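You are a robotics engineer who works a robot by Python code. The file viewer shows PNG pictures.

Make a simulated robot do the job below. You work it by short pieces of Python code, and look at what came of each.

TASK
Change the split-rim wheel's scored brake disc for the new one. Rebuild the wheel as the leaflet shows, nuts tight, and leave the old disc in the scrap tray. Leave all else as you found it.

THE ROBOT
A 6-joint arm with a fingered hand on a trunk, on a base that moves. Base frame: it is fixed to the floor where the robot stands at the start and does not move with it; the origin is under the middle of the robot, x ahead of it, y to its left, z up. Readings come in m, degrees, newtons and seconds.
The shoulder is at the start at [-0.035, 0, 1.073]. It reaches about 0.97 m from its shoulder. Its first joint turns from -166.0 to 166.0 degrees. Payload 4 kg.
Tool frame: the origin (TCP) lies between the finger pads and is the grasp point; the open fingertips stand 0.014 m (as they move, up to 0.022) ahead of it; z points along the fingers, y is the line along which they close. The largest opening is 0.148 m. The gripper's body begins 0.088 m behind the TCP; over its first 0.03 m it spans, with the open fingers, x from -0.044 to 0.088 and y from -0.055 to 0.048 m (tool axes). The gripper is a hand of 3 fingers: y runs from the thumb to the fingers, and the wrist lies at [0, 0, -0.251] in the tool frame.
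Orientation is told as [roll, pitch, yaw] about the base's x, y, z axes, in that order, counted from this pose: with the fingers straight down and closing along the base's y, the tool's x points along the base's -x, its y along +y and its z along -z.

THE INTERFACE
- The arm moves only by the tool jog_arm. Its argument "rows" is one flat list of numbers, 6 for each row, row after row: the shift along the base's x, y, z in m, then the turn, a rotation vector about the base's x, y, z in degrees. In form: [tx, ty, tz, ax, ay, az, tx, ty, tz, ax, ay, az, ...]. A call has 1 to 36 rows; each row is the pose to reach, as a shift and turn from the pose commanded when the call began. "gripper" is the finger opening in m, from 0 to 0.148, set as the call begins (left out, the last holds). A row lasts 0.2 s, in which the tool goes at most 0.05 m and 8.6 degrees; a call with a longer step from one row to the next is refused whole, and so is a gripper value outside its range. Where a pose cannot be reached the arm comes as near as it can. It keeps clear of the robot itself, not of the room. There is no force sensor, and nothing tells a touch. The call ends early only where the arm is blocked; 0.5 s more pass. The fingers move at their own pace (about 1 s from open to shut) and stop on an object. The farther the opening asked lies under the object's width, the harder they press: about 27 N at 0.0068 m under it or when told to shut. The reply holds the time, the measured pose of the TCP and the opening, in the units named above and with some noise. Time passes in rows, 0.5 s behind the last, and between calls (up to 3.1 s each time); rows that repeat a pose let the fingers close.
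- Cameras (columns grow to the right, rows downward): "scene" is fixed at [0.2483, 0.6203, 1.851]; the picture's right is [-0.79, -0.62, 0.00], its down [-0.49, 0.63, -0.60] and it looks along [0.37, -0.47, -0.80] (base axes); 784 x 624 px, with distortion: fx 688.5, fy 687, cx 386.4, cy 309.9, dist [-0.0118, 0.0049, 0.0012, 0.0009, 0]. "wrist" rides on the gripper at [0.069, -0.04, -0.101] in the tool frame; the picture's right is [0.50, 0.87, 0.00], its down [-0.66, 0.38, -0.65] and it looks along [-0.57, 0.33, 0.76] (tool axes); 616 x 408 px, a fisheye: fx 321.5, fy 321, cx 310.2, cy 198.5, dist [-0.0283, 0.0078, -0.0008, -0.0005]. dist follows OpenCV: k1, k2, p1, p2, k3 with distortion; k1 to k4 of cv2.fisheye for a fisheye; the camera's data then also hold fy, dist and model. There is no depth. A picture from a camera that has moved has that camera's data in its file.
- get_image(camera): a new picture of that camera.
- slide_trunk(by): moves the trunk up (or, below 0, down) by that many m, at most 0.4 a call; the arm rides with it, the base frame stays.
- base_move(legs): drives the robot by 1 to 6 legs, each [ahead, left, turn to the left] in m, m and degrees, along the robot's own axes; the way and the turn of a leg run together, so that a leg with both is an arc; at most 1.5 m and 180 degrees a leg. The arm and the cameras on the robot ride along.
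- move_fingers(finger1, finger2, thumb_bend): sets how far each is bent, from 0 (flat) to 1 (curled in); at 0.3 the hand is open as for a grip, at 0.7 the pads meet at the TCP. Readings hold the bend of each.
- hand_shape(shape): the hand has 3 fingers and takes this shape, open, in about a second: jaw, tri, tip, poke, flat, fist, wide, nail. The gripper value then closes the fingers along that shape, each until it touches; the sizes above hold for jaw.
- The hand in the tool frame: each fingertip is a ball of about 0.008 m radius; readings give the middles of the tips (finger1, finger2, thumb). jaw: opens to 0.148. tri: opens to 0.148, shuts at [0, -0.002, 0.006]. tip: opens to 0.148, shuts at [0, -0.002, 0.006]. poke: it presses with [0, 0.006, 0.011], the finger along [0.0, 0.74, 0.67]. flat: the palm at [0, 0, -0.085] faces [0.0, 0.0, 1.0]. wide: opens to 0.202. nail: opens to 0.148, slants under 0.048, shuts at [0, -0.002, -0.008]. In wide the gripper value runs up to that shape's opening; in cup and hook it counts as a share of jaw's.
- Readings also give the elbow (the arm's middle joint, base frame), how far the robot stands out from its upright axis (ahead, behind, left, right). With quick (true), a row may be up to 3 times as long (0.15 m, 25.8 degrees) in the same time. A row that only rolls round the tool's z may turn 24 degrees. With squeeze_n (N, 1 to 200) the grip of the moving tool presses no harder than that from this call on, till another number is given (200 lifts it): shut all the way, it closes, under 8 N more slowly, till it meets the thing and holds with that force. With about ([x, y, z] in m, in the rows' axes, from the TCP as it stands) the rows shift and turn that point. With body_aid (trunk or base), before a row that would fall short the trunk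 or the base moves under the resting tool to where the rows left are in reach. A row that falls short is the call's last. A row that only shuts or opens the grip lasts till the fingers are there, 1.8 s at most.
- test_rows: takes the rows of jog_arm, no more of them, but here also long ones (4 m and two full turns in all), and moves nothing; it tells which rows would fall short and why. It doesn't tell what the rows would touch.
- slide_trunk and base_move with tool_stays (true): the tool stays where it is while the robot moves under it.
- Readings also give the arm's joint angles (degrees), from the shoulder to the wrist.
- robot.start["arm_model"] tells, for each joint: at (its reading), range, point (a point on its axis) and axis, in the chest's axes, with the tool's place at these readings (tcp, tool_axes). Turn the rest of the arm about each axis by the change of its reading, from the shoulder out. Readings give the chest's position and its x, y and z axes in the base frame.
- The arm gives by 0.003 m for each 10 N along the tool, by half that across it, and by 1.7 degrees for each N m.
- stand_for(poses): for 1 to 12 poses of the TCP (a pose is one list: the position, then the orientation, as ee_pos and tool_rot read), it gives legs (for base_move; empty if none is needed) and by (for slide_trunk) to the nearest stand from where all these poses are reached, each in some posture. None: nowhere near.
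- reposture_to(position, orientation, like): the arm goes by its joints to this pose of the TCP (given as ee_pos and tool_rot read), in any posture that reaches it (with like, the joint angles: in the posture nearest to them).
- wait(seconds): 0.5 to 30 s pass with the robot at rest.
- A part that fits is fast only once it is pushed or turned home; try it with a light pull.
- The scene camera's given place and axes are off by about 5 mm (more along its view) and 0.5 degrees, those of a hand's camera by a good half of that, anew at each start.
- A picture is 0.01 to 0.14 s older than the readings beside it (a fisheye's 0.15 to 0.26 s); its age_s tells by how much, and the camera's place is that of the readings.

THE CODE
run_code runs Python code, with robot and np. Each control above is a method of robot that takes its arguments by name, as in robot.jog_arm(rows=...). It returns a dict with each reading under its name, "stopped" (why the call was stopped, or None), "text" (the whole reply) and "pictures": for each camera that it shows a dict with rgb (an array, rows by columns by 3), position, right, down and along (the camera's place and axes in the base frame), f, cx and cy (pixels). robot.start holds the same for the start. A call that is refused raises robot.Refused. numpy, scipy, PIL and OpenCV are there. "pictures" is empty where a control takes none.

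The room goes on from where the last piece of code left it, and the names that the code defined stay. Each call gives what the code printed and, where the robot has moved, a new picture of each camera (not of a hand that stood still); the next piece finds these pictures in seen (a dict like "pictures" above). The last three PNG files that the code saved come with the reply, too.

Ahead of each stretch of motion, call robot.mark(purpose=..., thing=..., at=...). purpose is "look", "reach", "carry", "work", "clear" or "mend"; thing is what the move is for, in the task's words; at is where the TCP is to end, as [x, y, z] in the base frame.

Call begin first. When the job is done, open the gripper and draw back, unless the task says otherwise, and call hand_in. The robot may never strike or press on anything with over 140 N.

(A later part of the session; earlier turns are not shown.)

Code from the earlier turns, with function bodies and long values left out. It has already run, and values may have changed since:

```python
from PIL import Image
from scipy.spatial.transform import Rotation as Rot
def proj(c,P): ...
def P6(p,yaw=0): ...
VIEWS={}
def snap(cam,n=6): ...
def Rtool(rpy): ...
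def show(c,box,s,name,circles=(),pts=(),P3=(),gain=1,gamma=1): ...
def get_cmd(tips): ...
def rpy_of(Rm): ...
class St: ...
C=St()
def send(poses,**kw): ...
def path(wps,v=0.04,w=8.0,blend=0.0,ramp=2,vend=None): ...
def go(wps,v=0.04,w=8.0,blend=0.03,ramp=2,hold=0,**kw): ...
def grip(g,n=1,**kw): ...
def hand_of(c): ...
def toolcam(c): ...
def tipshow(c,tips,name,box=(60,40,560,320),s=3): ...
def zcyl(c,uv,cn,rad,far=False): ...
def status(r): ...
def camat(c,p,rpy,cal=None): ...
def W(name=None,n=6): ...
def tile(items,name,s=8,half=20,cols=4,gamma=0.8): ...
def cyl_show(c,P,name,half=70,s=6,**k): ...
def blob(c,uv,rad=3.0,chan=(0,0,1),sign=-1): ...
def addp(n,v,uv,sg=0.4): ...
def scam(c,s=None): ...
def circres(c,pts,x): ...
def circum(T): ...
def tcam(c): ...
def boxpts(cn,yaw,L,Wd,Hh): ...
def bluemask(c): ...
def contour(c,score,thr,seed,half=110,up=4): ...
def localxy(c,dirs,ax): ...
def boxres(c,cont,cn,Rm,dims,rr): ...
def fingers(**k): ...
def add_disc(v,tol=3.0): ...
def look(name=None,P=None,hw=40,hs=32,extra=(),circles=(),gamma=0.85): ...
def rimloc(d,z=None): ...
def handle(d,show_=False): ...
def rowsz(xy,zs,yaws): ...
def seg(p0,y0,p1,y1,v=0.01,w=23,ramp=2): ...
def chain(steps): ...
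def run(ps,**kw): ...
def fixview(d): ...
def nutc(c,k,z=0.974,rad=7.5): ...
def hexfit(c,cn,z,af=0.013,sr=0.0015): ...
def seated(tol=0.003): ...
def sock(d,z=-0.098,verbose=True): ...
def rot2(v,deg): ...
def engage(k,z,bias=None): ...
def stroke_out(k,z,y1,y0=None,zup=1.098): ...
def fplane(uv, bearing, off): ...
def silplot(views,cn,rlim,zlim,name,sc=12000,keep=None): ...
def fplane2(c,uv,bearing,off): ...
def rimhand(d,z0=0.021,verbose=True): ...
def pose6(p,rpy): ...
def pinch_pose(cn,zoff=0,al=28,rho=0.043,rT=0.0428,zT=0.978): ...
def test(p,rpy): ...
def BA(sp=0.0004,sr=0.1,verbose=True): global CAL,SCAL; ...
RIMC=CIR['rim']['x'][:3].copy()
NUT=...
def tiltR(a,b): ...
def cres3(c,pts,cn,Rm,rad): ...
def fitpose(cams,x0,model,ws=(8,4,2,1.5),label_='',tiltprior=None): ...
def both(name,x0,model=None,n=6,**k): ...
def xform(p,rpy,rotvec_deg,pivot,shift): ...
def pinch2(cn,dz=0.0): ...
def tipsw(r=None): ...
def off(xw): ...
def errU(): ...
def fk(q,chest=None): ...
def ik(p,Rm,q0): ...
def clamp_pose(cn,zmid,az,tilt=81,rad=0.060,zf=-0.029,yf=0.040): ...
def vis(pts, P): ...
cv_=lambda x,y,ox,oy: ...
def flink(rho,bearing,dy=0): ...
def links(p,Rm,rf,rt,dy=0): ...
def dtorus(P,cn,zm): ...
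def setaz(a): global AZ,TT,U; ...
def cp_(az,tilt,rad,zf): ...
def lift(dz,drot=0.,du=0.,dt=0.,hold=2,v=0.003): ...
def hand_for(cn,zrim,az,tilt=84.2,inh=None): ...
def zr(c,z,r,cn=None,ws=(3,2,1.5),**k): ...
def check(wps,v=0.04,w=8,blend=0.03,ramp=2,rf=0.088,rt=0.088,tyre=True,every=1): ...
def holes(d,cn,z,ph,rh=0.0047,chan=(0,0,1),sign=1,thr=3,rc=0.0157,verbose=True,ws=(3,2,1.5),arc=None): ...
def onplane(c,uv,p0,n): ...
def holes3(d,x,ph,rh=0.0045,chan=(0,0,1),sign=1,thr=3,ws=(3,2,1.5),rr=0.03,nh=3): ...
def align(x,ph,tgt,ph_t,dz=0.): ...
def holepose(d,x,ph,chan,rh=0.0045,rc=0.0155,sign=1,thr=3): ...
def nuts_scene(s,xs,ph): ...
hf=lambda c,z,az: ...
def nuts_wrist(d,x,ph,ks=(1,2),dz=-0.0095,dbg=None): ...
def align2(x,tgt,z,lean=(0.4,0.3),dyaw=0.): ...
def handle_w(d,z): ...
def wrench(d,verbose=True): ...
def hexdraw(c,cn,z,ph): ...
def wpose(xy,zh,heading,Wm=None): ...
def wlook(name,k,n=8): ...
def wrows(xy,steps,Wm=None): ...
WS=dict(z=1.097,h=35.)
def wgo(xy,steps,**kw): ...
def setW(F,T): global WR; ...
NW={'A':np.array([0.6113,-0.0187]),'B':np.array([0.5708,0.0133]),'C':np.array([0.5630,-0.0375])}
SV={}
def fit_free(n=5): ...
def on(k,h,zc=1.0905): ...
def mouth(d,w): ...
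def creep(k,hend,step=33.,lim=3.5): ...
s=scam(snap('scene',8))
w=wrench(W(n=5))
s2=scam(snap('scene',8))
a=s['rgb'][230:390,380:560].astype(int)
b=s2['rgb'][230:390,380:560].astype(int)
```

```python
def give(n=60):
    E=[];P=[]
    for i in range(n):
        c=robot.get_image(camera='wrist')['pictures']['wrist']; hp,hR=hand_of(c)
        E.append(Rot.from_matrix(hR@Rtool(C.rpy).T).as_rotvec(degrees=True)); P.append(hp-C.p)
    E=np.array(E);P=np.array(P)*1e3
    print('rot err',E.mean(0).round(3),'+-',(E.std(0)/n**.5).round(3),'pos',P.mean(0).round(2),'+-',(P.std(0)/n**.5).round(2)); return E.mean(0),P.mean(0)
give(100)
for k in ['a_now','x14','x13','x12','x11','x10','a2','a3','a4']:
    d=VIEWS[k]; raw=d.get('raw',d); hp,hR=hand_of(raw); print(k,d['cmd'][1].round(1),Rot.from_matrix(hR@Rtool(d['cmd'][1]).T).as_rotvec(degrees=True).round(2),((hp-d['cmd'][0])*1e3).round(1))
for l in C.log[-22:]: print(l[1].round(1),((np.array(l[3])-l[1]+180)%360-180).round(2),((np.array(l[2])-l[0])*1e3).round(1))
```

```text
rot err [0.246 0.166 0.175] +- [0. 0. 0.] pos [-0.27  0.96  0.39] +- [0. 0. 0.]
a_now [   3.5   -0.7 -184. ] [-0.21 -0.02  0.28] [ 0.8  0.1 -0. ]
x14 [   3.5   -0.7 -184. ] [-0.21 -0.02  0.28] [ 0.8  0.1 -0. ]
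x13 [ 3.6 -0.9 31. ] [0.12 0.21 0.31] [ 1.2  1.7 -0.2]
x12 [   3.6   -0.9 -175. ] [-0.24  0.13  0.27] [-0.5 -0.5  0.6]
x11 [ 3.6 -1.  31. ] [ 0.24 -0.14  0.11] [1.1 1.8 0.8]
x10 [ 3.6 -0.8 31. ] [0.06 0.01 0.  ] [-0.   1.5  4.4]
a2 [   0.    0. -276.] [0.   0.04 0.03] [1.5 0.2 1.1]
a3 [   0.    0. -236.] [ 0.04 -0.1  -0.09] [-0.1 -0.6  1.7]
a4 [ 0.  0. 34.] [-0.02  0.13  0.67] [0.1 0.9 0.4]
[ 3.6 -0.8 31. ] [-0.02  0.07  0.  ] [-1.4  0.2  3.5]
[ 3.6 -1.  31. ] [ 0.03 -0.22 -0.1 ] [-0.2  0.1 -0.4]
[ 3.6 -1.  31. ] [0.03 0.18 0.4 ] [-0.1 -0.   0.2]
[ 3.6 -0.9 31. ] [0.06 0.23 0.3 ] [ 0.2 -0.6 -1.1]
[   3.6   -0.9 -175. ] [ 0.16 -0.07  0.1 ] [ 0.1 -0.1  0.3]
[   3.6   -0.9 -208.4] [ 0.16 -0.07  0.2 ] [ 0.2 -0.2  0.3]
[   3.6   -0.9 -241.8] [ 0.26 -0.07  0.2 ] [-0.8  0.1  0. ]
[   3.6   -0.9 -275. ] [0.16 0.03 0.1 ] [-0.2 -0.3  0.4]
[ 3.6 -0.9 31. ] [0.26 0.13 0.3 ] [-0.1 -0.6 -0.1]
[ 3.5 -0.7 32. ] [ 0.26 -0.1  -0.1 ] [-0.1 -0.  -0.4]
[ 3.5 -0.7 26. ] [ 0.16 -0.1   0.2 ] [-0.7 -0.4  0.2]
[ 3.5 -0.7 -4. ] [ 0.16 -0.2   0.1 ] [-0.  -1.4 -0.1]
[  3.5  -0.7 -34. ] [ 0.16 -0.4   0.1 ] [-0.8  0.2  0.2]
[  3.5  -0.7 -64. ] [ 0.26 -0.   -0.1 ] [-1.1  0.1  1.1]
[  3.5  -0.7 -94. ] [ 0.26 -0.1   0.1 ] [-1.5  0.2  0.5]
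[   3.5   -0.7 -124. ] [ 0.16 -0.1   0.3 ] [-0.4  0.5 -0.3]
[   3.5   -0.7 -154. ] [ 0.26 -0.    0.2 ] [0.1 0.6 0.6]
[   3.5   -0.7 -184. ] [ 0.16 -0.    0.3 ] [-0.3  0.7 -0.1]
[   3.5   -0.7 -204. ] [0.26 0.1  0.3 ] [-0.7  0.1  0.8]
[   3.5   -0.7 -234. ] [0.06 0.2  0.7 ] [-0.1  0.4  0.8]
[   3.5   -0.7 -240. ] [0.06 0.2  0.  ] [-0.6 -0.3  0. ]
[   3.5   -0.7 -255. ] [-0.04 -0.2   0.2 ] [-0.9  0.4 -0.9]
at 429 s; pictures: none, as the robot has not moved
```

```python
tw=wgo(NW['A'],[(1.0815,-275,0.007,7.,0)])
d,w=wlook('a_275','A'); print('handle heading',-275+w['ang'], rpy_of(C.hR))
```

```text
t 429.9 cmd [ 0.6166 -0.0182  1.0815] [   3.5   -0.7 -275. ] | cam err mm [ 0.8  2.6 -0.6] deg [-0.2  -0.1  -0.04] rd [-0.4 -0.2 -0.1] | w 0.0148 [0.61, 0.61, 0.7] j7 157.0 
   tips [[0.019, 0.0137, 0.0091], [-0.0135, 0.0205, 0.0088], [-0.0003, -0.0096, 0.0066]] finger twist -11.8
foot [-2.8 -0.6] top [-0.7  4.4] lean deg [1.4 3.4] twist 13.8 len 104.0
handle heading -261.2296952827204 [ 3.3434 -0.7971 84.9641]
at 430 s; pictures: scene, wrist, look.png
```

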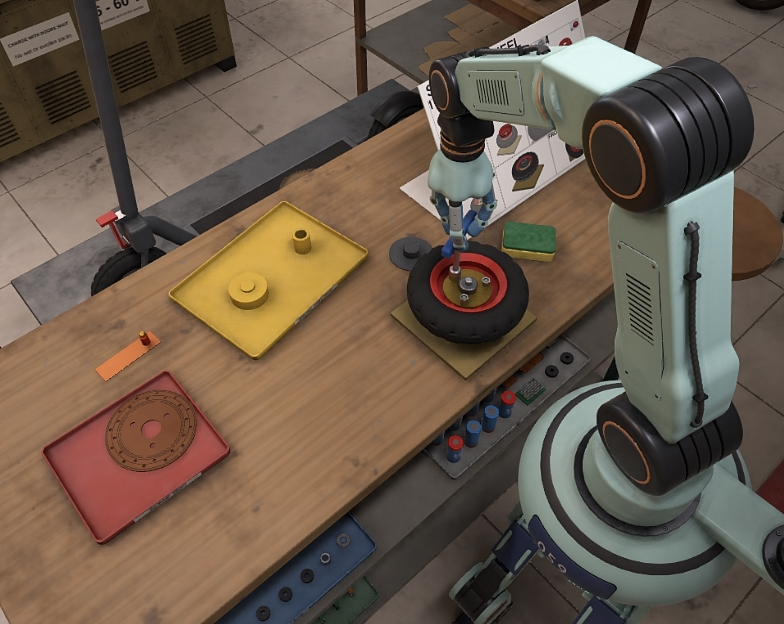

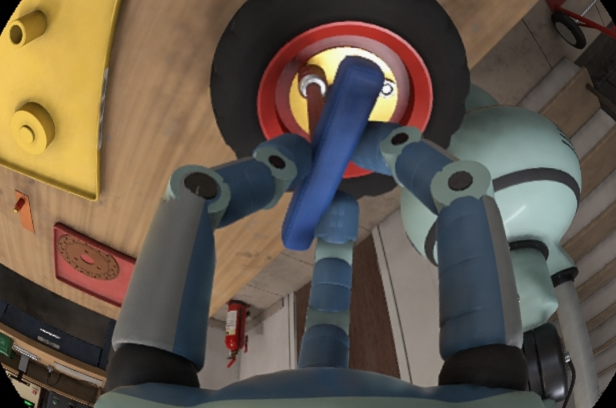

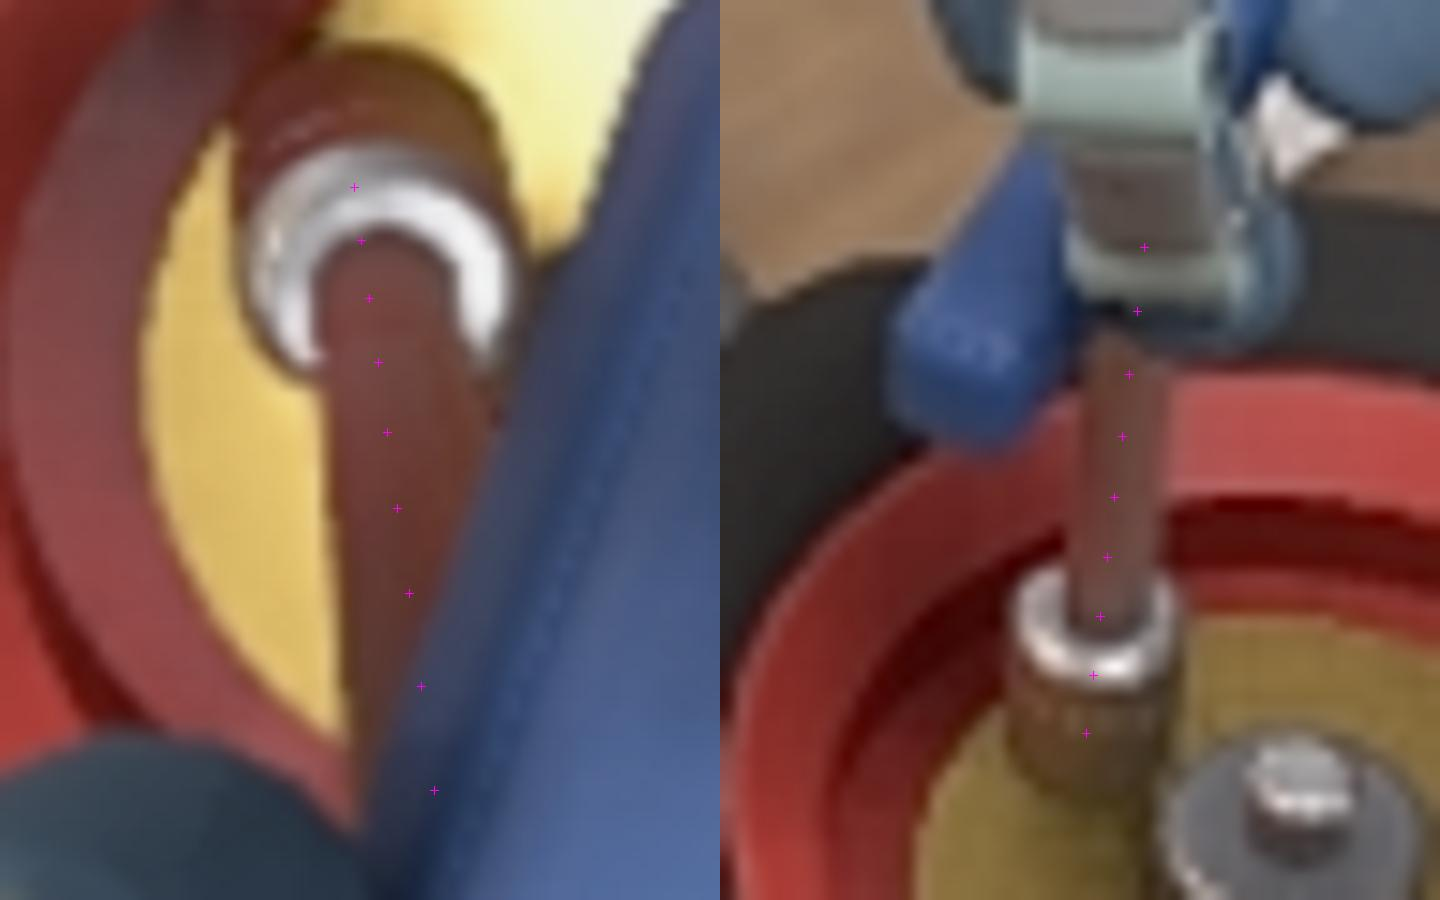

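```python
for k in ['w5','w6','a1','a2','a3','a4','a5','a6','a7','a8','a8b','a9','a10','a11','b1','b3','b4','b5','b6','c6','x11','x12','x13','x14','a_275']:
    d=VIEWS[k]
    try:
        w=wrench(d,verbose=False); f=np.array(d['r']['fingertips']); tw=np.degrees(np.arctan2(f[0,1]-f[1,1],f[0,0]-f[1,0]))
        print(k,round(d['r']['time_s'],1),d['cmd'][0].round(4),d['cmd'][1].round(0),'tw %.1f'%w['ang'],'ft %.1f'%tw,(w['F']*1e3).round(1),(w['T']*1e3).round(1),f.round(4).tolist())
    except Exception as e: print(k,'err',e)
```

```text
w5 45.3 [0.9104 0.0395 1.048 ] [   0.    0. -180.] tw 0.5 ft -0.3 [-0.1  0.9] [1.7 1.4] [[0.0184, 0.0144, 0.0089], [-0.0183, 0.0146, 0.009], [-0.0013, -0.0115, 0.0078]]
w6 48.5 [ 0.6127 -0.019   1.125 ] [   0.    0. -270.] tw 0.1 ft 0.8 [-0.2  0.8] [1.6 1.4] [[0.0168, 0.0151, 0.0095], [-0.0183, 0.0146, 0.009], [-0.0013, -0.0115, 0.0078]]
a1 49.5 [ 0.612 -0.019  1.092] [   0.    0. -276.] tw 0.2 ft 0.8 [-0.3  0.8] [1.9 1.2] [[0.0168, 0.0151, 0.0095], [-0.0183, 0.0146, 0.009], [-0.0013, -0.0115, 0.0078]]
a2 50.6 [ 0.6122 -0.0183  1.0795] [   0.    0. -276.] tw 0.3 ft 0.8 [-0.4  0.6] [2.1 1.4] [[0.0168, 0.0151, 0.0095], [-0.0183, 0.0146, 0.009], [-0.0013, -0.0115, 0.0078]]
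a3 52.2 [ 0.6122 -0.0185  1.0805] [   0.    0. -236.] tw -9.5 ft 10.4 [0.6 1.2] [2.9 1.6] [[0.0138, 0.0181, 0.0094], [-0.0188, 0.0121, 0.0091], [0.0, -0.0108, 0.0082]]
a4 55.5 [ 0.6122 -0.0187  1.081 ] [ 0.  0. 34.] tw -5.8 ft 6.9 [0.1 0.9] [1.9 2. ] [[0.0147, 0.0169, 0.0087], [-0.0183, 0.0129, 0.0085], [0.0, -0.0108, 0.0082]]
a5 56.6 [ 0.6122 -0.0187  1.098 ] [ 0.  0. 34.] tw -4.2 ft 3.6 [-1.6  1.9] [1.9 1.8] [[0.0149, 0.0162, 0.0096], [-0.0183, 0.0141, 0.0094], [0.0, -0.0108, 0.0082]]
a6 60.6 [ 0.6122 -0.0187  1.0815] [   0.    0. -264.] tw -4.3 ft 3.2 [0.1 1.1] [2.8 1.8] [[0.0147, 0.0159, 0.008], [-0.0173, 0.0141, 0.0089], [0.0, -0.0108, 0.0082]]
a7 65.0 [ 0.6122 -0.0187  1.1   ] [ 0.  0. 38.] tw -3.2 ft 3.6 [0.2 1.4] [1.8 1.5] [[0.0145, 0.0161, 0.0073], [-0.0173, 0.0141, 0.0089], [-0.0003, -0.0118, 0.0083]]
a8 73.3 [ 0.6122 -0.0187  1.102 ] [ 0.  0. 38.] tw -2.9 ft 3.8 [0.3 1.1] [1.8 1.3] [[0.0145, 0.0161, 0.0073], [-0.0156, 0.0141, 0.0089], [-0.0003, -0.0118, 0.0083]]
a8b 73.3 [ 0.6122 -0.0187  1.102 ] [ 0.  0. 38.] tw -2.9 ft 3.8 [0.3 1.1] [1.8 1.3] [[0.0145, 0.0161, 0.0073], [-0.0156, 0.0141, 0.0089], [-0.0003, -0.0118, 0.0083]]
a9 81.7 [ 0.6122 -0.0187  1.112 ] [ 0.  0. 38.] tw -2.7 ft 0.8 [0.3 0.9] [1.5 1.2] [[0.0146, 0.0145, 0.0082], [-0.0156, 0.0141, 0.0089], [-0.0003, -0.0118, 0.0083]]
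a10 90.1 [ 0.6122 -0.0187  1.112 ] [ 0.  0. 38.] tw -2.4 ft 1.9 [0.4 1. ] [1.5 1. ] [[0.0122, 0.0153, 0.0081], [-0.0153, 0.0144, 0.0094], [-0.0003, -0.0118, 0.0083]]
a11 98.6 [ 0.6122 -0.0187  1.112 ] [ 0.  0. 38.] tw -2.2 ft 1.9 [0.1 0.9] [1.3 1. ] [[0.0122, 0.0153, 0.0081], [-0.0153, 0.0144, 0.0094], [-0.0003, -0.0118, 0.0083]]
b1 103.4 [0.5713 0.0134 1.0805] [   0.    0. -276.] tw -2.0 ft 1.9 [0.1 0.5] [1.8 0.8] [[0.0122, 0.0153, 0.0081], [-0.0153, 0.0144, 0.0094], [-0.0003, -0.0118, 0.0083]]
b3 112.4 [0.5713 0.0134 1.0815] [   0.    0. -256.] tw -4.6 ft 3.0 [1.1 2.2] [3.1 1.6] [[0.0122, 0.0157, 0.0073], [-0.0144, 0.0143, 0.0084], [-0.0005, -0.0108, 0.0079]]
b4 113.5 [0.5723 0.0134 1.094 ] [   0.    0. -256.] tw -4.1 ft 3.6 [0.7 2.6] [2.6 1.1] [[0.0125, 0.016, 0.0075], [-0.0144, 0.0143, 0.0084], [-0.0001, -0.0123, 0.0088]]
b5 114.9 [0.5736 0.0135 1.083 ] [   0.    0. -256.] tw -4.5 ft 3.6 [1.3 3.1] [3.  1.3] [[0.0125, 0.016, 0.0075], [-0.0144, 0.0143, 0.0084], [-0.0001, -0.0123, 0.0088]]
b6 144.3 [0.5713 0.0134 1.112 ] [ 0.  0. 47.] tw -2.8 ft 2.0 [0.3 1.2] [1.3 1. ] [[0.0115, 0.015, 0.0087], [-0.0147, 0.0141, 0.0082], [-0.0001, -0.0123, 0.0088]]
c6 189.3 [ 0.564 -0.038  1.112] [ 0.  0. 43.] tw -3.4 ft 0.6 [0.5 1.4] [1.4 1. ] [[0.0114, 0.0146, 0.0085], [-0.0153, 0.0143, 0.008], [-0.0001, -0.0123, 0.0088]]
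x11 400.6 [ 0.6148 -0.0223  1.0849] [ 4. -1. 31.] tw -1.0 ft 2.0 [-1.9 -1.6] [-0.2  4.4] [[0.018, 0.018, 0.0093], [-0.0197, 0.0167, 0.0093], [-0.0003, -0.0096, 0.0066]]
x12 411.4 [ 0.6114 -0.0137  1.0815] [   4.   -1. -175.] tw 0.2 ft 0.2 [-1.4  0. ] [1.1 4.1] [[0.0173, 0.0172, 0.0086], [-0.0179, 0.0171, 0.0089], [-0.0003, -0.0096, 0.0066]]
x13 417.8 [ 0.6146 -0.0223  1.105 ] [ 4. -1. 31.] tw -0.5 ft 0.2 [-1.8 -1.1] [-0.7  4.1] [[0.0173, 0.0172, 0.0086], [-0.0179, 0.0171, 0.0089], [-0.0003, -0.0096, 0.0066]]
x14 425.6 [ 0.6117 -0.0138  1.0815] [   4.   -1. -184.] tw 4.5 ft -4.0 [-1.6  0.1] [0.1 4.1] [[0.0178, 0.0159, 0.0092], [-0.0161, 0.0183, 0.0093], [-0.0003, -0.0096, 0.0066]]
a_275 429.9 [ 0.6166 -0.0182  1.0815] [   4.   -1. -275.] tw 13.8 ft -11.8 [-2.8 -0.6] [-0.7  4.4] [[0.019, 0.0137, 0.0091], [-0.0135, 0.0205, 0.0088], [-0.0003, -0.0096, 0.0066]]
at 430 s; pictures: none, as the robot has not moved
```

```python
robot.mark(purpose='carry',thing='wrench to nut B',at=[0.5714,0.0136,1.108])
ps,z,h=wrows(NW['A'],[(1.0815,-267,0.007,8,0),(1.097,-266,0.008,8,0)])
def wtravel(xy0,z0,h0,xy1,z1,h1,zt=1.112,w=23.,ramp=2):
    """rows: rise to zt, cross over while winding back, sink to z1"""
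    L=abs(h1-h0)/w; n=1
    while True:
        i=np.arange(n); wt=np.minimum(1,np.minimum((i+1)/ramp,(n-i)/ramp))
        if wt.sum()>=L-1e-9: break
        n+=1
    n=max(n,9); i=np.arange(n); wt=np.minimum(1,np.minimum((i+1)/ramp,(n-i)/ramp)); hs=np.cumsum(wt)/wt.sum(); out=[]
    ss=lambda x:(lambda t:t*t*(3-2*t))(np.clip(x,0,1))
    for j in range(n):
        t=(j+1)/n; a=ss((t-0.2)/0.55); zz=z0+(zt-z0)*ss(t/0.25)+(z1-zt)*ss((t-0.75)/0.25)
        out.append(wpose(np.array(xy0)*(1-a)+np.array(xy1)*a,zz,h0+(h1-h0)*hs[j]))
    return out
ps+=wtravel(NW['A'],1.097,-266,NW['B'],1.108,34)
ps+=[ps[-1]]
for p,o in ps: print(p.round(4),o.round(1))
rows=[]
test(*ps[-1])
```

```text
[ 0.6166 -0.0175  1.0815] [   3.5   -0.7 -267. ]
[ 0.6166 -0.0175  1.0892] [   3.5   -0.7 -266.5]
[ 0.6165 -0.0174  1.097 ] [   3.5   -0.7 -266. ]
[ 0.6163 -0.0166  1.0996] [   3.5   -0.7 -255.3]
[ 0.6153 -0.0152  1.1052] [   3.5   -0.7 -233.9]
[ 0.6139 -0.0142  1.1104] [   3.5   -0.7 -212.4]
[ 0.6106 -0.0125  1.112 ] [   3.5   -0.7 -191. ]
[ 0.6045 -0.0093  1.112 ] [   3.5   -0.7 -169.6]
[ 0.5968 -0.0052  1.112 ] [   3.5   -0.7 -148.1]
[ 0.5886 -0.0009  1.112 ] [   3.5   -0.7 -126.7]
[0.5807 0.0032 1.112 ] [   3.5   -0.7 -105.3]
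[0.5743 0.0066 1.112 ] [  3.5  -0.7 -83.9]
[0.5701 0.0089 1.112 ] [  3.5  -0.7 -62.4]
[0.569  0.0096 1.112 ] [  3.5  -0.7 -41. ]
[0.5705 0.009  1.1115] [  3.5  -0.7 -19.6]
[0.5722 0.009  1.1102] [ 3.5 -0.7  1.9]
[0.5738 0.0096 1.1087] [ 3.5 -0.7 23.3]
[0.5745 0.0101 1.108 ] [ 3.5 -0.7 34. ]
[0.5745 0.0101 1.108 ] [ 3.5 -0.7 34. ]
would fall short: row 1 (row 1: joint 6 at its end (1 is at the shoulder); short by 0.038 m and 35.0 degrees; another posture of the arm reaches the last pose; with body_aid the robot looks for a place from which the rows are in reach)
fingertips at the last pose, as now bent (base frame): [[0.55, 0.012, 1.099], [0.574, 0.036, 1.1], [0.579, 0.003, 1.1]]
at 430 s; pictures: scene, wrist
```

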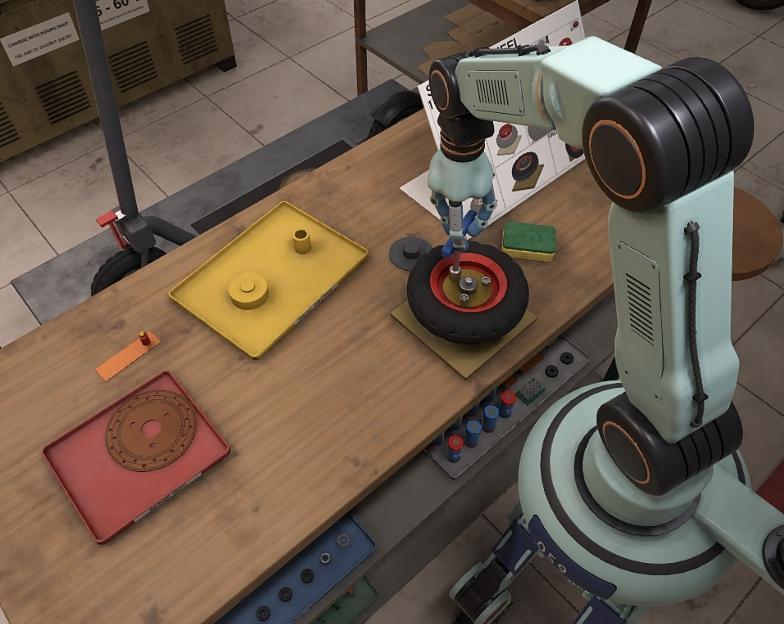

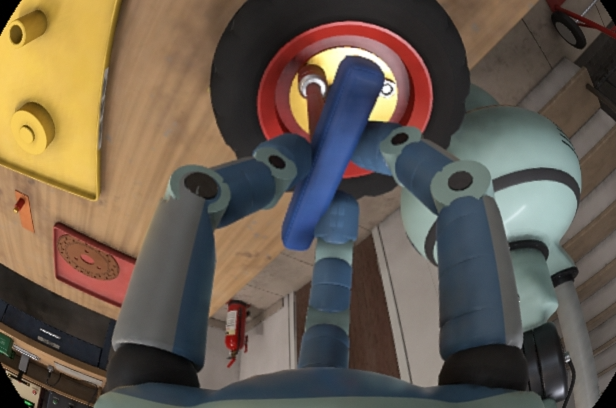

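```python
def rows_of(poses):
    rows=[]; Rs=Rtool(C.rpy)
    for p,o in poses:
        dy=o[2]-C.rpy[2]; rv=Rot.from_matrix(Rtool(o)@Rs.T).as_rotvec(degrees=True)
        if abs(dy)>170 and np.linalg.norm(rv)>1e-6 and np.sign(rv[2])!=np.sign(dy): rv=rv*(1-360/np.linalg.norm(rv))
        rows+=list(map(float,np.array(p)-C.p))+list(map(float,rv))
    return rows
t_=robot.test_rows(rows=rows_of(ps))['text']; print(t_)
if 'short' not in t_:
    send(ps); WS.update(z=1.108,h=34.)
    d,w=wlook('y0','B'); s=SV['y0']=d['S']
    for k,z in (('A',0.9737),('B',0.979),('C',0.979)): print(k,hexfit(s,NUT[k],z),nutc(s,k,z))
    u=proj(s,np.r_[RIMC[:2],0.975])[0]; show(s,(u[0]-35,u[1]-35,u[0]+35,u[1]+30),14,'a.png',gamma=0.8)
```

```text
every row is in reach
fingertips at the last pose, as now bent (base frame): [[0.55, 0.012, 1.099], [0.574, 0.036, 1.1], [0.579, 0.003, 1.1]]
Traceback (most recent call last):
  File "code183", line 11, in <module>
    send(ps); WS.update(z=1.108,h=34.)
    ~~~~^^^^
  File "code12", line 28, in send
    r=robot.jog_arm(rows=rows,**kw); C.r=r
Refused: row 4 steps farther than a row can; nothing moved
at 430 s; pictures: scene, wrist
```

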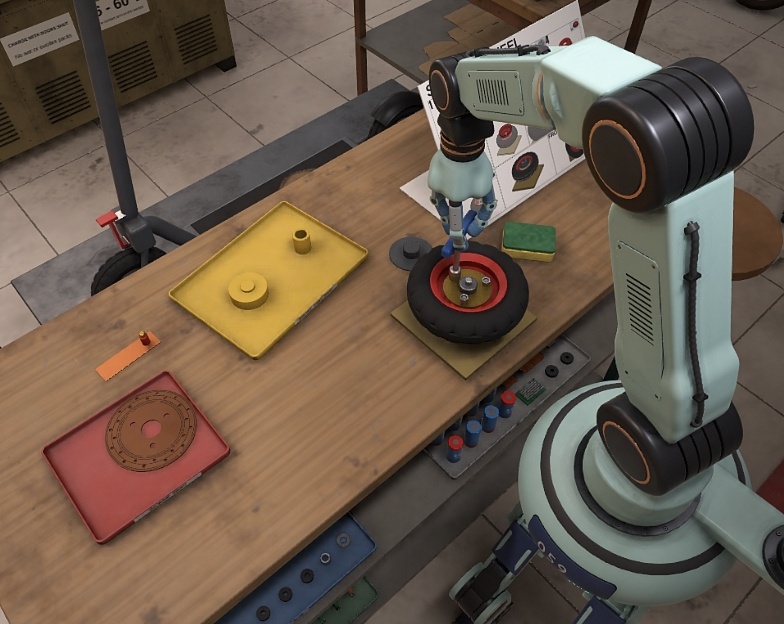

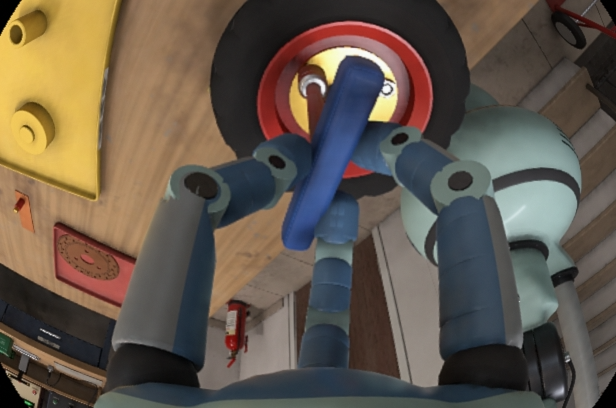

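```python
robot.mark(purpose='work',thing='nut A',at=[0.612,-0.018,1.108])
wgo(NW['A'],[(1.0815,-267,0.007,8,0),(1.096,-266,0.008,8,0),(1.109,-258,0.013,8,0),(1.109,26),(1.109,26)][:4])
d,w=wlook('y0','A'); s=SV['y0']=d['S']
for k,z in (('A',0.9737),('B',0.979),('C',0.979)): print(k,hexfit(s,NUT[k],z),nutc(s,k,z))
for key in ('S','Sw5','Sw6'):
    print(key,[(k,hexfit(SV[key],NUT[k],0.9737)[3],nutc(SV[key],k,0.9737)) for k in 'ABC'])
u=proj(s,np.r_[RIMC[:2],0.975])[0]; show(s,(u[0]-35,u[1]-35,u[0]+35,u[1]+30),12,'a.png',gamma=0.8); show(SV['Sw5'],(u[0]-35,u[1]-35,u[0]+35,u[1]+30),12,'b.png',gamma=0.8)
```

```text
t 433.9 cmd [ 0.6146 -0.0223  1.109 ] [ 3.5 -0.7 26. ] | cam err mm [0.6 0.3 0.1] deg [0.16 0.2  0.33] rd [-0.3  0.8  0. ] | w 0.016 [0.61, 0.6, 0.7] j7 -148.0 
   tips [[0.0161, 0.0171, 0.009], [-0.0173, 0.0173, 0.0084], [-0.0003, -0.0096, 0.0066]] finger twist -0.3
foot [-2.3 -1.5] top [-1.2  4. ] lean deg [0.8 3.7] twist -0.5 len 105.1
A [ 2.0804 -0.     -0.0003 13.4279  2.4524] (array([454.21, 274.37]), np.float64(0.9737), np.float64(0.05), 35.4)
B [ 2.6984 -0.      0.0003 12.5119  4.3271] (array([463.87, 296.65]), np.float64(0.9787), np.float64(0.09), 41.4)
C [ 1.0617 -0.0006  0.0006  9.4921  4.435 ] (array([485.61, 279.56]), np.float64(0.978), np.float64(0.19), 43.2)
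S [('A', np.float64(44.6255), (array([454.48, 274.4 ]), np.float64(0.9738), np.float64(0.32), 39.1)), ('B', np.float64(52.3286), (array([463.34, 298.74]), np.float64(0.9731), np.float64(0.32), 45.1)), ('C', np.float64(53.4595), (array([486.3 , 280.15]), np.float64(0.9769), np.float64(0.97), 79.5))]
Sw5 [('A', np.float64(46.7355), (array([454.37, 274.38]), np.float64(0.9723), np.float64(0.05), 40.4)), ('B', np.float64(52.5413), (array([463.35, 298.71]), np.float64(0.9715), np.float64(0.32), 45.5)), ('C', np.float64(36.673), (array([486.11, 280.23]), np.float64(0.9755), np.float64(0.6), 91.1))]
Sw6 [('A', np.float64(47.7838), (array([454.32, 274.44]), np.float64(0.9721), np.float64(0.01), 39.0)), ('B', np.float64(53.5219), (array([463.47, 298.81]), np.float64(0.9713), np.float64(0.19), 44.2)), ('C', np.float64(52.1764), (array([485.16, 281.61]), np.float64(0.9716), np.float64(0.09), 39.4))]
at 434 s; pictures: scene, wrist, look.png, a.png, b.png
```

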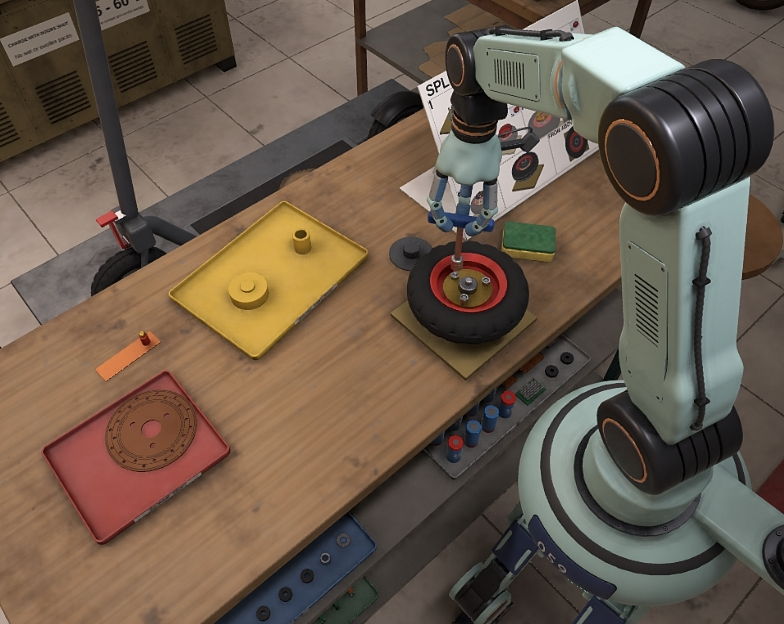

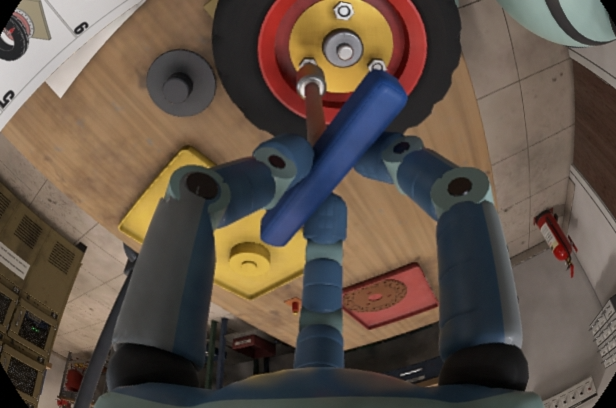

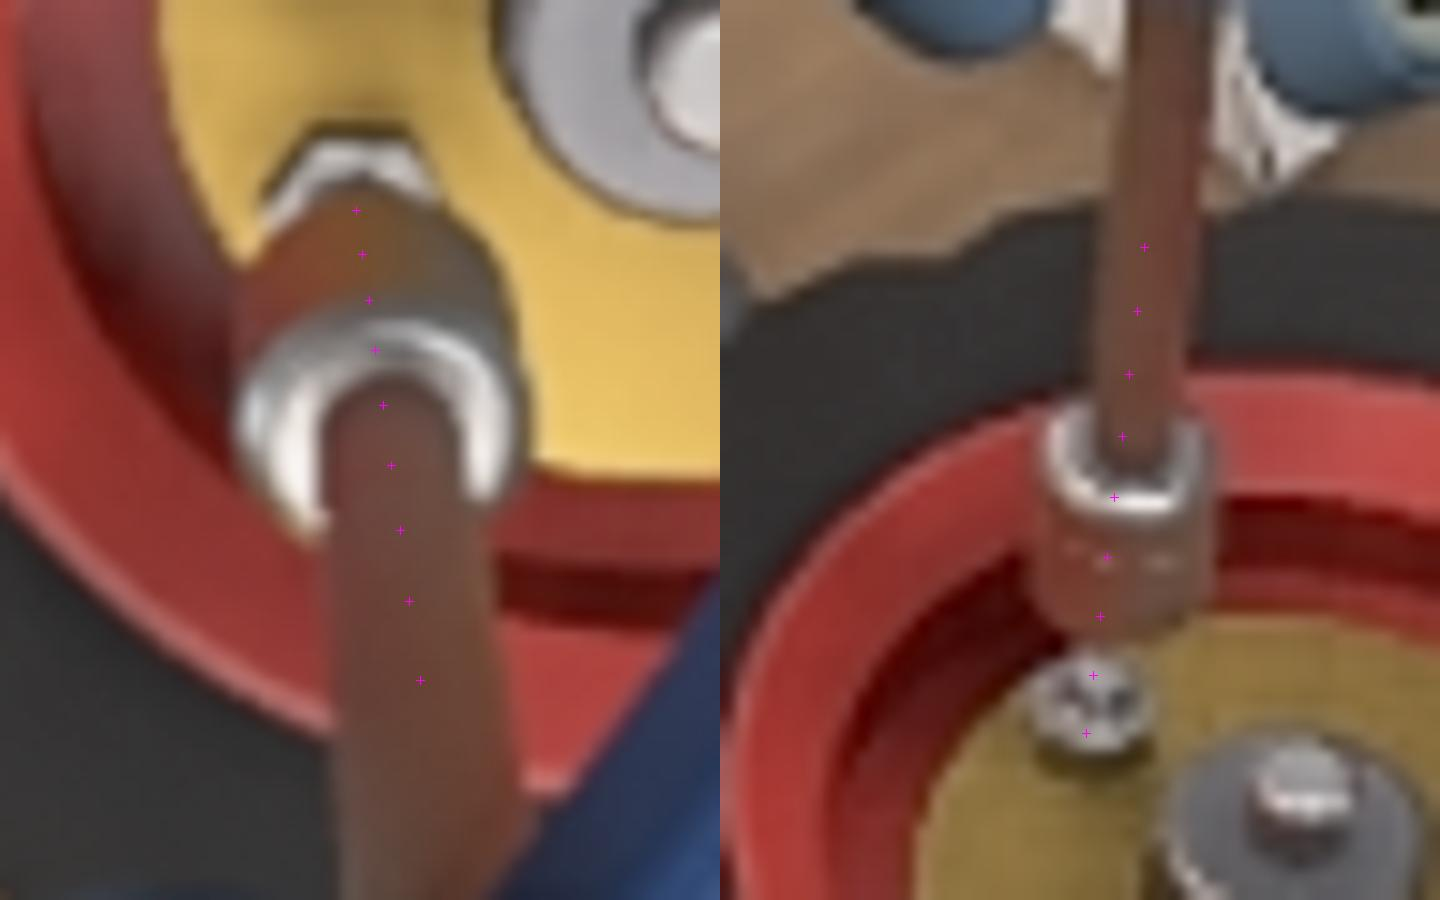

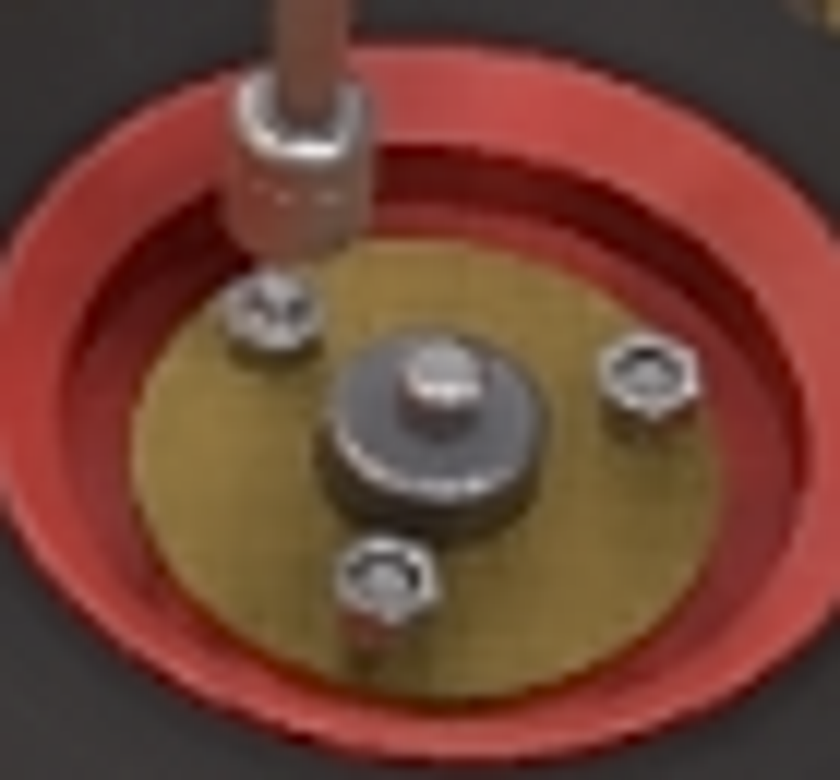

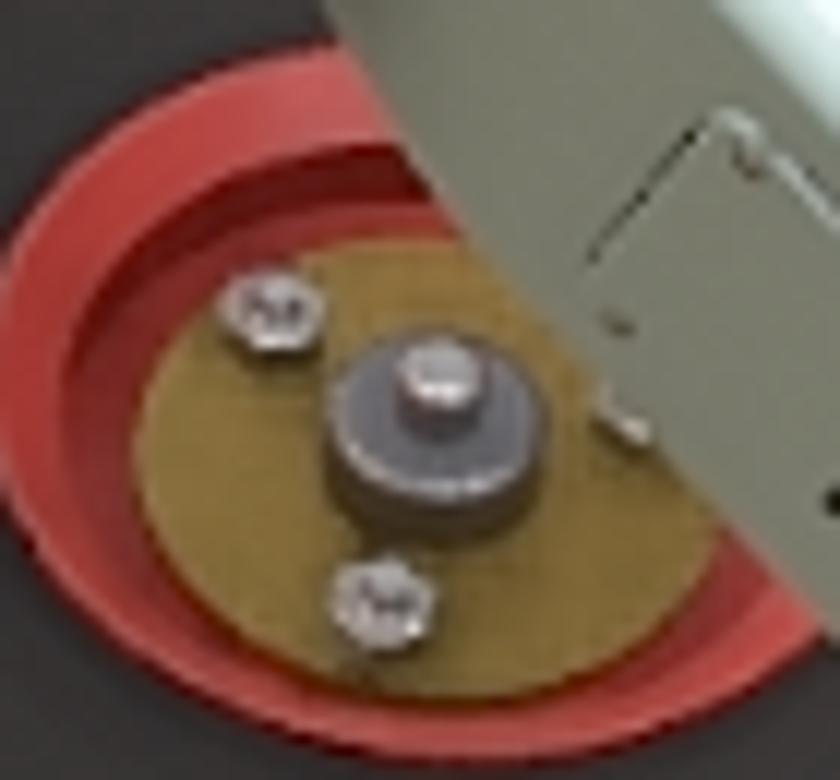

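```python
d=VIEWS['y0']
def hexp(cn,z,ph,af=0.013):
    R_=af/np.sqrt(3); V=np.array([[cn[0]+R_*np.cos(np.radians(ph+60*i)),cn[1]+R_*np.sin(np.radians(ph+60*i)),z] for i in range(7)])
    return np.vstack([np.linspace(V[i],V[i+1],4)[:-1] for i in range(6)])
out=[]
for k,z,phs in (('A',0.974,(13,52)),('C',0.979,(9,))):
    u=proj(d,np.r_[NUT[k],z])[0]
    for ph in phs:
        show(d,(u[0]-18,u[1]-18,u[0]+18,u[1]+18),15,'tmp.jpg',gamma=0.9,P3=[hexp(NUT[k],z,ph)]); out.append(np.array(Image.open('tmp.jpg').resize((520,520))))
Image.fromarray(np.hstack(out)).save('a.png')
```

```text
at 434 s; pictures: a.png
```

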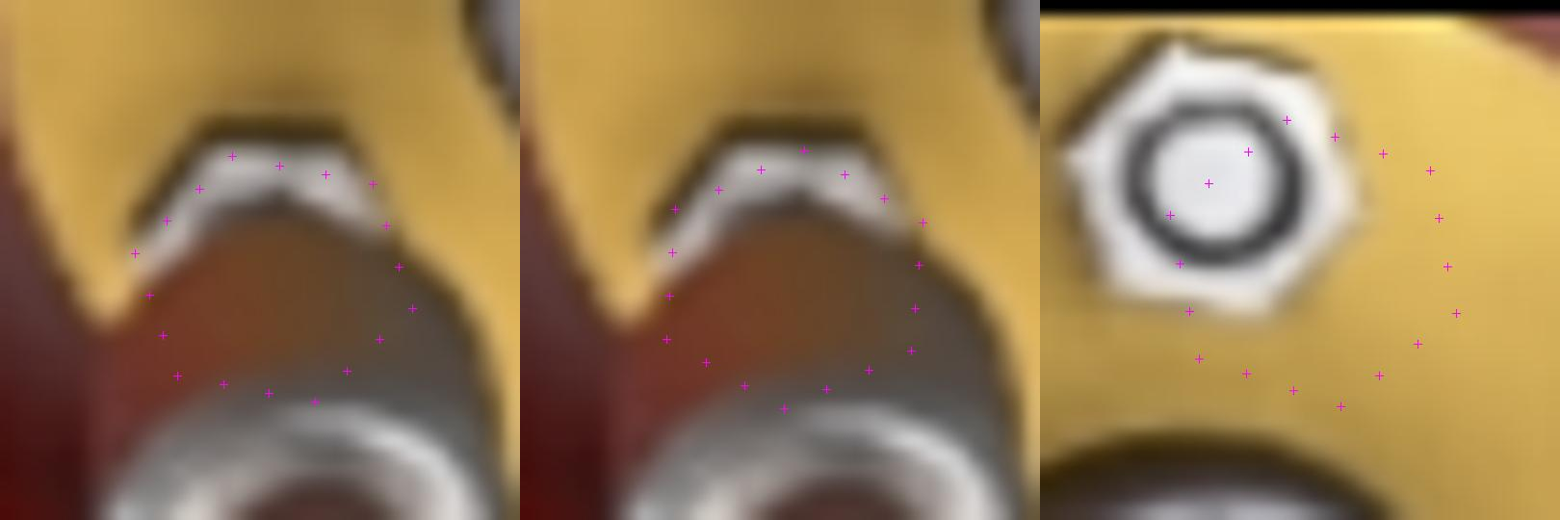

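```python
w=fit_free()
robot.mark(purpose='work',thing='nut A',at=[0.612,-0.018,1.0815])
h=-18.2-w['ang']
wgo(NW['A'],[(1.109,h,0.007,22,0),(1.091,h,0.009,8),(1.0825,h,0.0045)])
dz=0.5*(C.hp[2]+C.r['ee_pos'][2])-C.p[2]; print('high by %.1f mm'%(dz*1e3))
d,w=wlook('y1','A')
```

```text
foot [-2.3 -1.5] top [-1.3  4. ] lean deg [0.7 3.7] twist -0.5 len 105.1
t 435.3 cmd [ 0.6118 -0.0231  1.0825] [  3.7  -0.7 -17.7] | cam err mm [1.8 0.8 0.5] deg [0.02 0.15 0.32] rd [-0.2  0.3  0.5] | w 0.016 [0.61, 0.6, 0.7] j7 -106.5 
   tips [[0.0161, 0.0171, 0.009], [-0.0173, 0.0173, 0.0084], [-0.0003, -0.0096, 0.0066]] finger twist -0.3
high by 0.5 mm
foot [-1.7 -1.5] top [-1.2  3.8] lean deg [0.3 3.6] twist -0.7 len 105.3
at 435 s; pictures: scene, wrist, look.png
```

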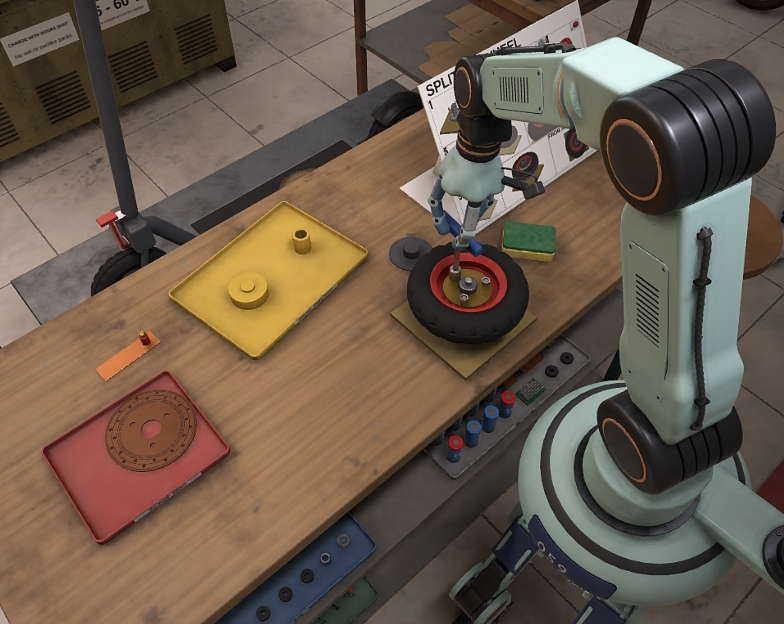

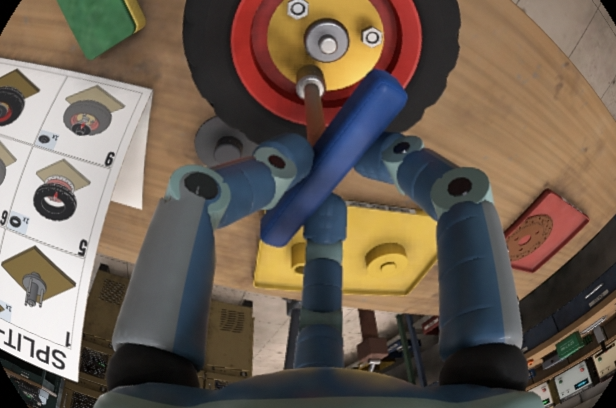

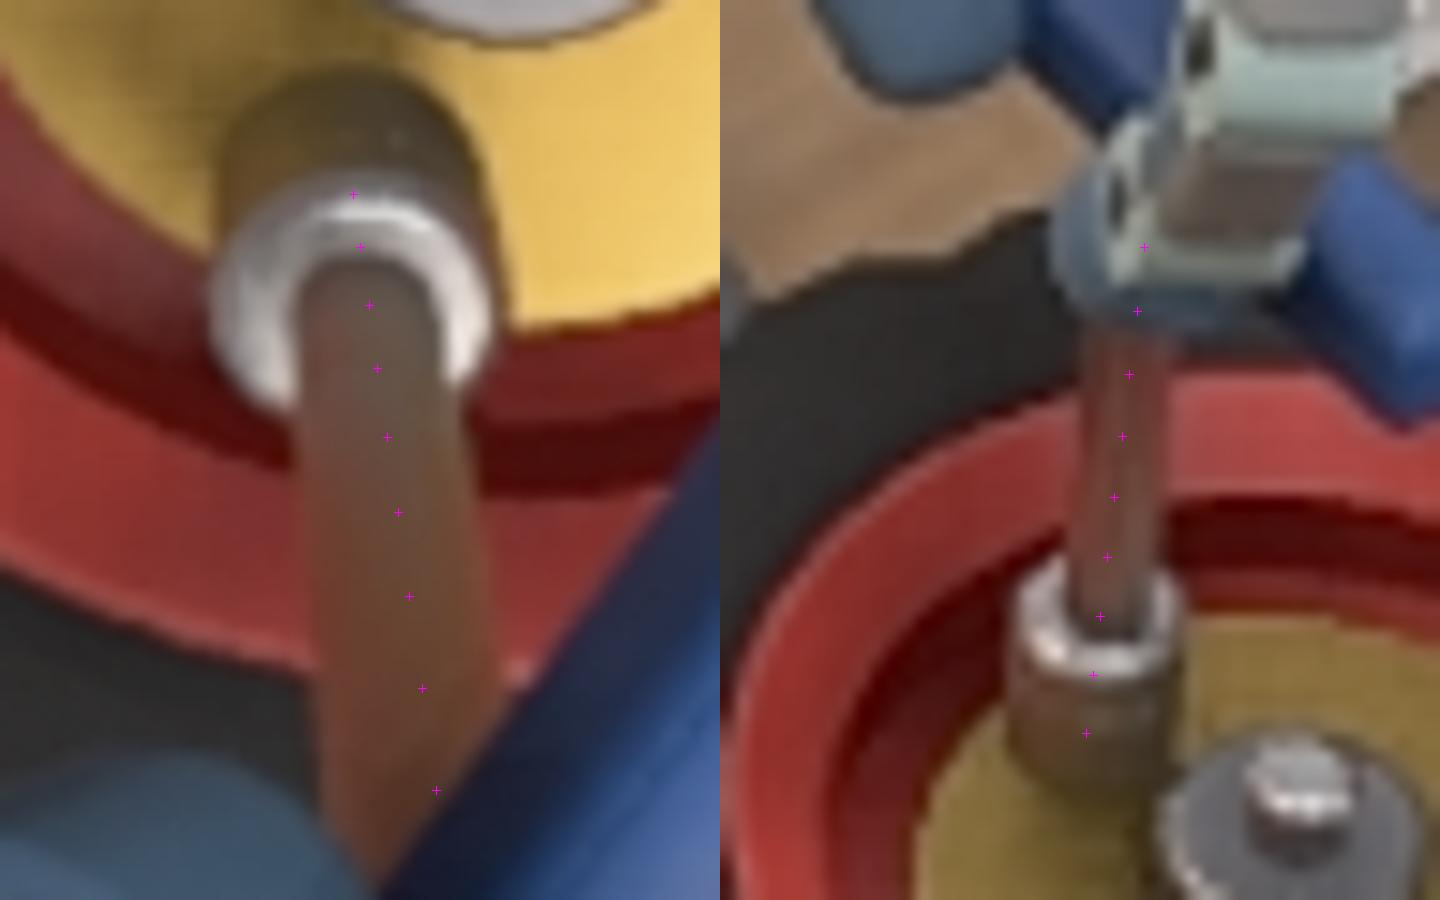

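```python
TL=[]
def steps(k,hs,lim=18.,w_=10.):
    for h in hs:
        tw=wgo(NW[k],[(1.0815,h,0.007,w_,0)]); w=wrench(W(n=5)); TL.append((k,h,w['ang'],tw,rpy_of(C.hR)[2]))
        print('   == hand %.0f twist %.1f handle %.1f'%(h,w['ang'],h+w['ang']))
        if w['ang']>lim: return True
    return False
steps('A',[-44,-60,-76])
```

```text
t 436.3 cmd [ 0.6097 -0.0225  1.0815] [  3.7  -0.7 -44. ] | cam err mm [2.6 0.7 1.6] deg [-0.06 -0.09  0.43] rd [ 0.1  1.  -0.8] | w 0.014 [0.61, 0.61, 0.7] j7 -80.2 
   tips [[0.018, 0.0141, 0.0086], [-0.0135, 0.0214, 0.0094], [-0.0003, -0.0096, 0.0066]] finger twist -13.0
foot [-1.8 -1.5] top [-2.1  3.7] lean deg [-0.2  3.5] twist 11.9 len 105.1
   == hand -44 twist 11.9 handle -32.1
t 437.0 cmd [ 0.6087 -0.0217  1.0815] [  3.7  -0.7 -60. ] | cam err mm [ 0.9 -0.5  0.8] deg [-0.09 -0.13  0.59] rd [-0.4 -0.5  0.6] | w 0.0137 [0.61, 0.62, 0.7] j7 -63.9 
   tips [[0.0195, 0.0122, 0.0087], [-0.0107, 0.0236, 0.0083], [-0.0003, -0.0096, 0.0066]] finger twist -20.7
foot [-1.6 -1.1] top [-2.6  3.7] lean deg [-0.7  3.2] twist 17.4 len 105.4
   == hand -60 twist 17.4 handle -42.6
t 437.8 cmd [ 0.6079 -0.0207  1.0815] [  3.7  -0.7 -76. ] | cam err mm [ 0.7 -0.1 -0.5] deg [-0.32 -0.22  0.54] rd [-0.4  1.6  0.1] | w 0.0137 [0.61, 0.62, 0.7] j7 -46.5 
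   tips [[0.0195, 0.0122, 0.0087], [-0.0107, 0.0236, 0.0083], [-0.0003, -0.0096, 0.0066]] finger twist -20.7
foot [-2.2 -1.6] top [-2.9  3.8] lean deg [-0.5  3.6] twist 19.8 len 106.1
   == hand -76 twist 19.8 handle -56.2
at 438 s; pictures: scene, wrist
```

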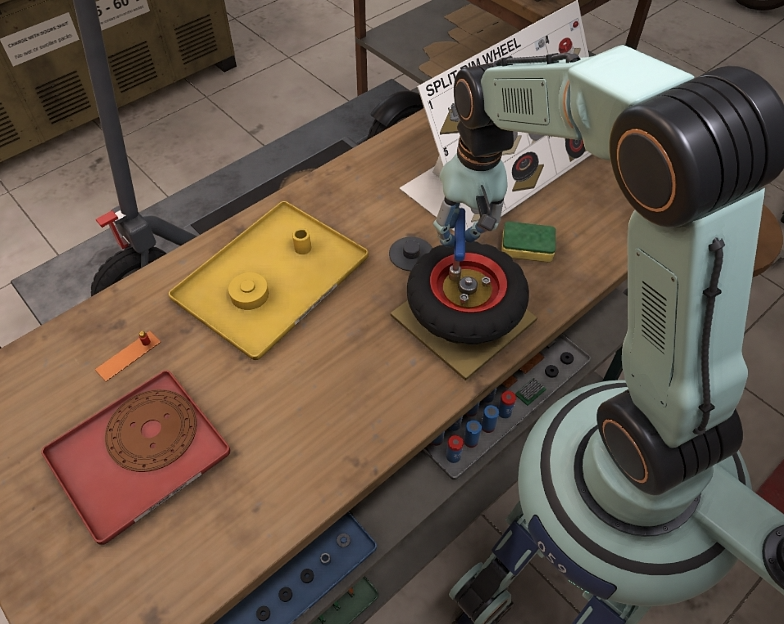

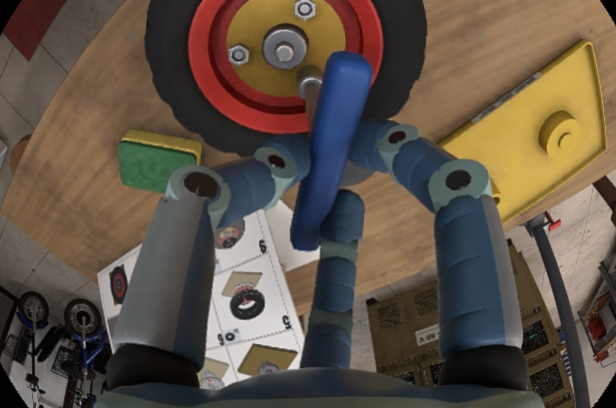

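```python
def cross(k0,k1,h1,z1=1.106,zt=1.113,n=6):
    """lift rows are sent by the caller up to about 1.097; rows over to the next nut at no more than 8 degrees a row"""
    z0,h0=WS['z'],WS['h']; ss=lambda x:(lambda t:t*t*(3-2*t))(np.clip(x,0,1)); hm=h0+np.clip(h1-h0,-8*(n+1),8*(n+1)); out=[]
    out.append(wpose(NW[k0],zt-0.004,h0+(hm-h0)/(n+1)))
    for j in range(n):
        t=(j+1)/n; a=ss(t/0.85); out.append(wpose(NW[k0]*(1-a)+NW[k1]*a,zt+(z1-zt)*ss((t-0.7)/0.3),h0+(hm-h0)*(j+2)/(n+1)))
    WS.update(z=z1,h=hm)
    if abs(hm-h1)>0.1: out+=wrows(NW[k1],[(z1,h1)])[0]; WS.update(h=h1)
    return out
robot.mark(purpose='carry',thing='wrench to nut B',at=[0.5714,0.0136,1.106])
ps,z,h=wrows(NW['A'],[(1.0815,-56,0.007,10.5,0),(1.097,-55,0.008,8,0)]); WS.update(z=z,h=h)
ps+=cross('A','B',-16.); ps+=[ps[-1]]
send(ps)
d,w=wlook('y2','B'); s=SV['y2']=d['S']
for k,z in (('A',0.9737),('B',0.979),('C',0.979)): print(k,hexfit(s,NUT[k],z),nutc(s,k,z))
```

```text
t 440.5 cmd [0.5713 0.0089 1.106 ] [  3.7  -0.7 -16. ] | cam err mm [1.6 0.7 0.2] deg [ 0.13 -0.11  0.28] rd [ 0.6 -0.1 -0.2] | w 0.0157 [0.61, 0.61, 0.7] j7 -107.0 
foot [-2.3 -1.4] top [-1.   3.7] lean deg [0.9 3.4] twist 0.6 len 104.7
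A [ 0.7587 -0.     -0.     40.3976  5.8721] (array([454.16, 274.36]), np.float64(0.9738), np.float64(0.02), 40.7)
B [ 2.0619 -0.0003  0.0015 11.4466  2.2946] (array([463.65, 297.87]), np.float64(0.9755), np.float64(0.13), 23.0)
C [ 2.7073 -0.0006  0.0006  9.9227  3.8406] (array([485.57, 279.53]), np.float64(0.9781), np.float64(0.14), 43.0)
at 441 s; pictures: scene, wrist, look.png
```

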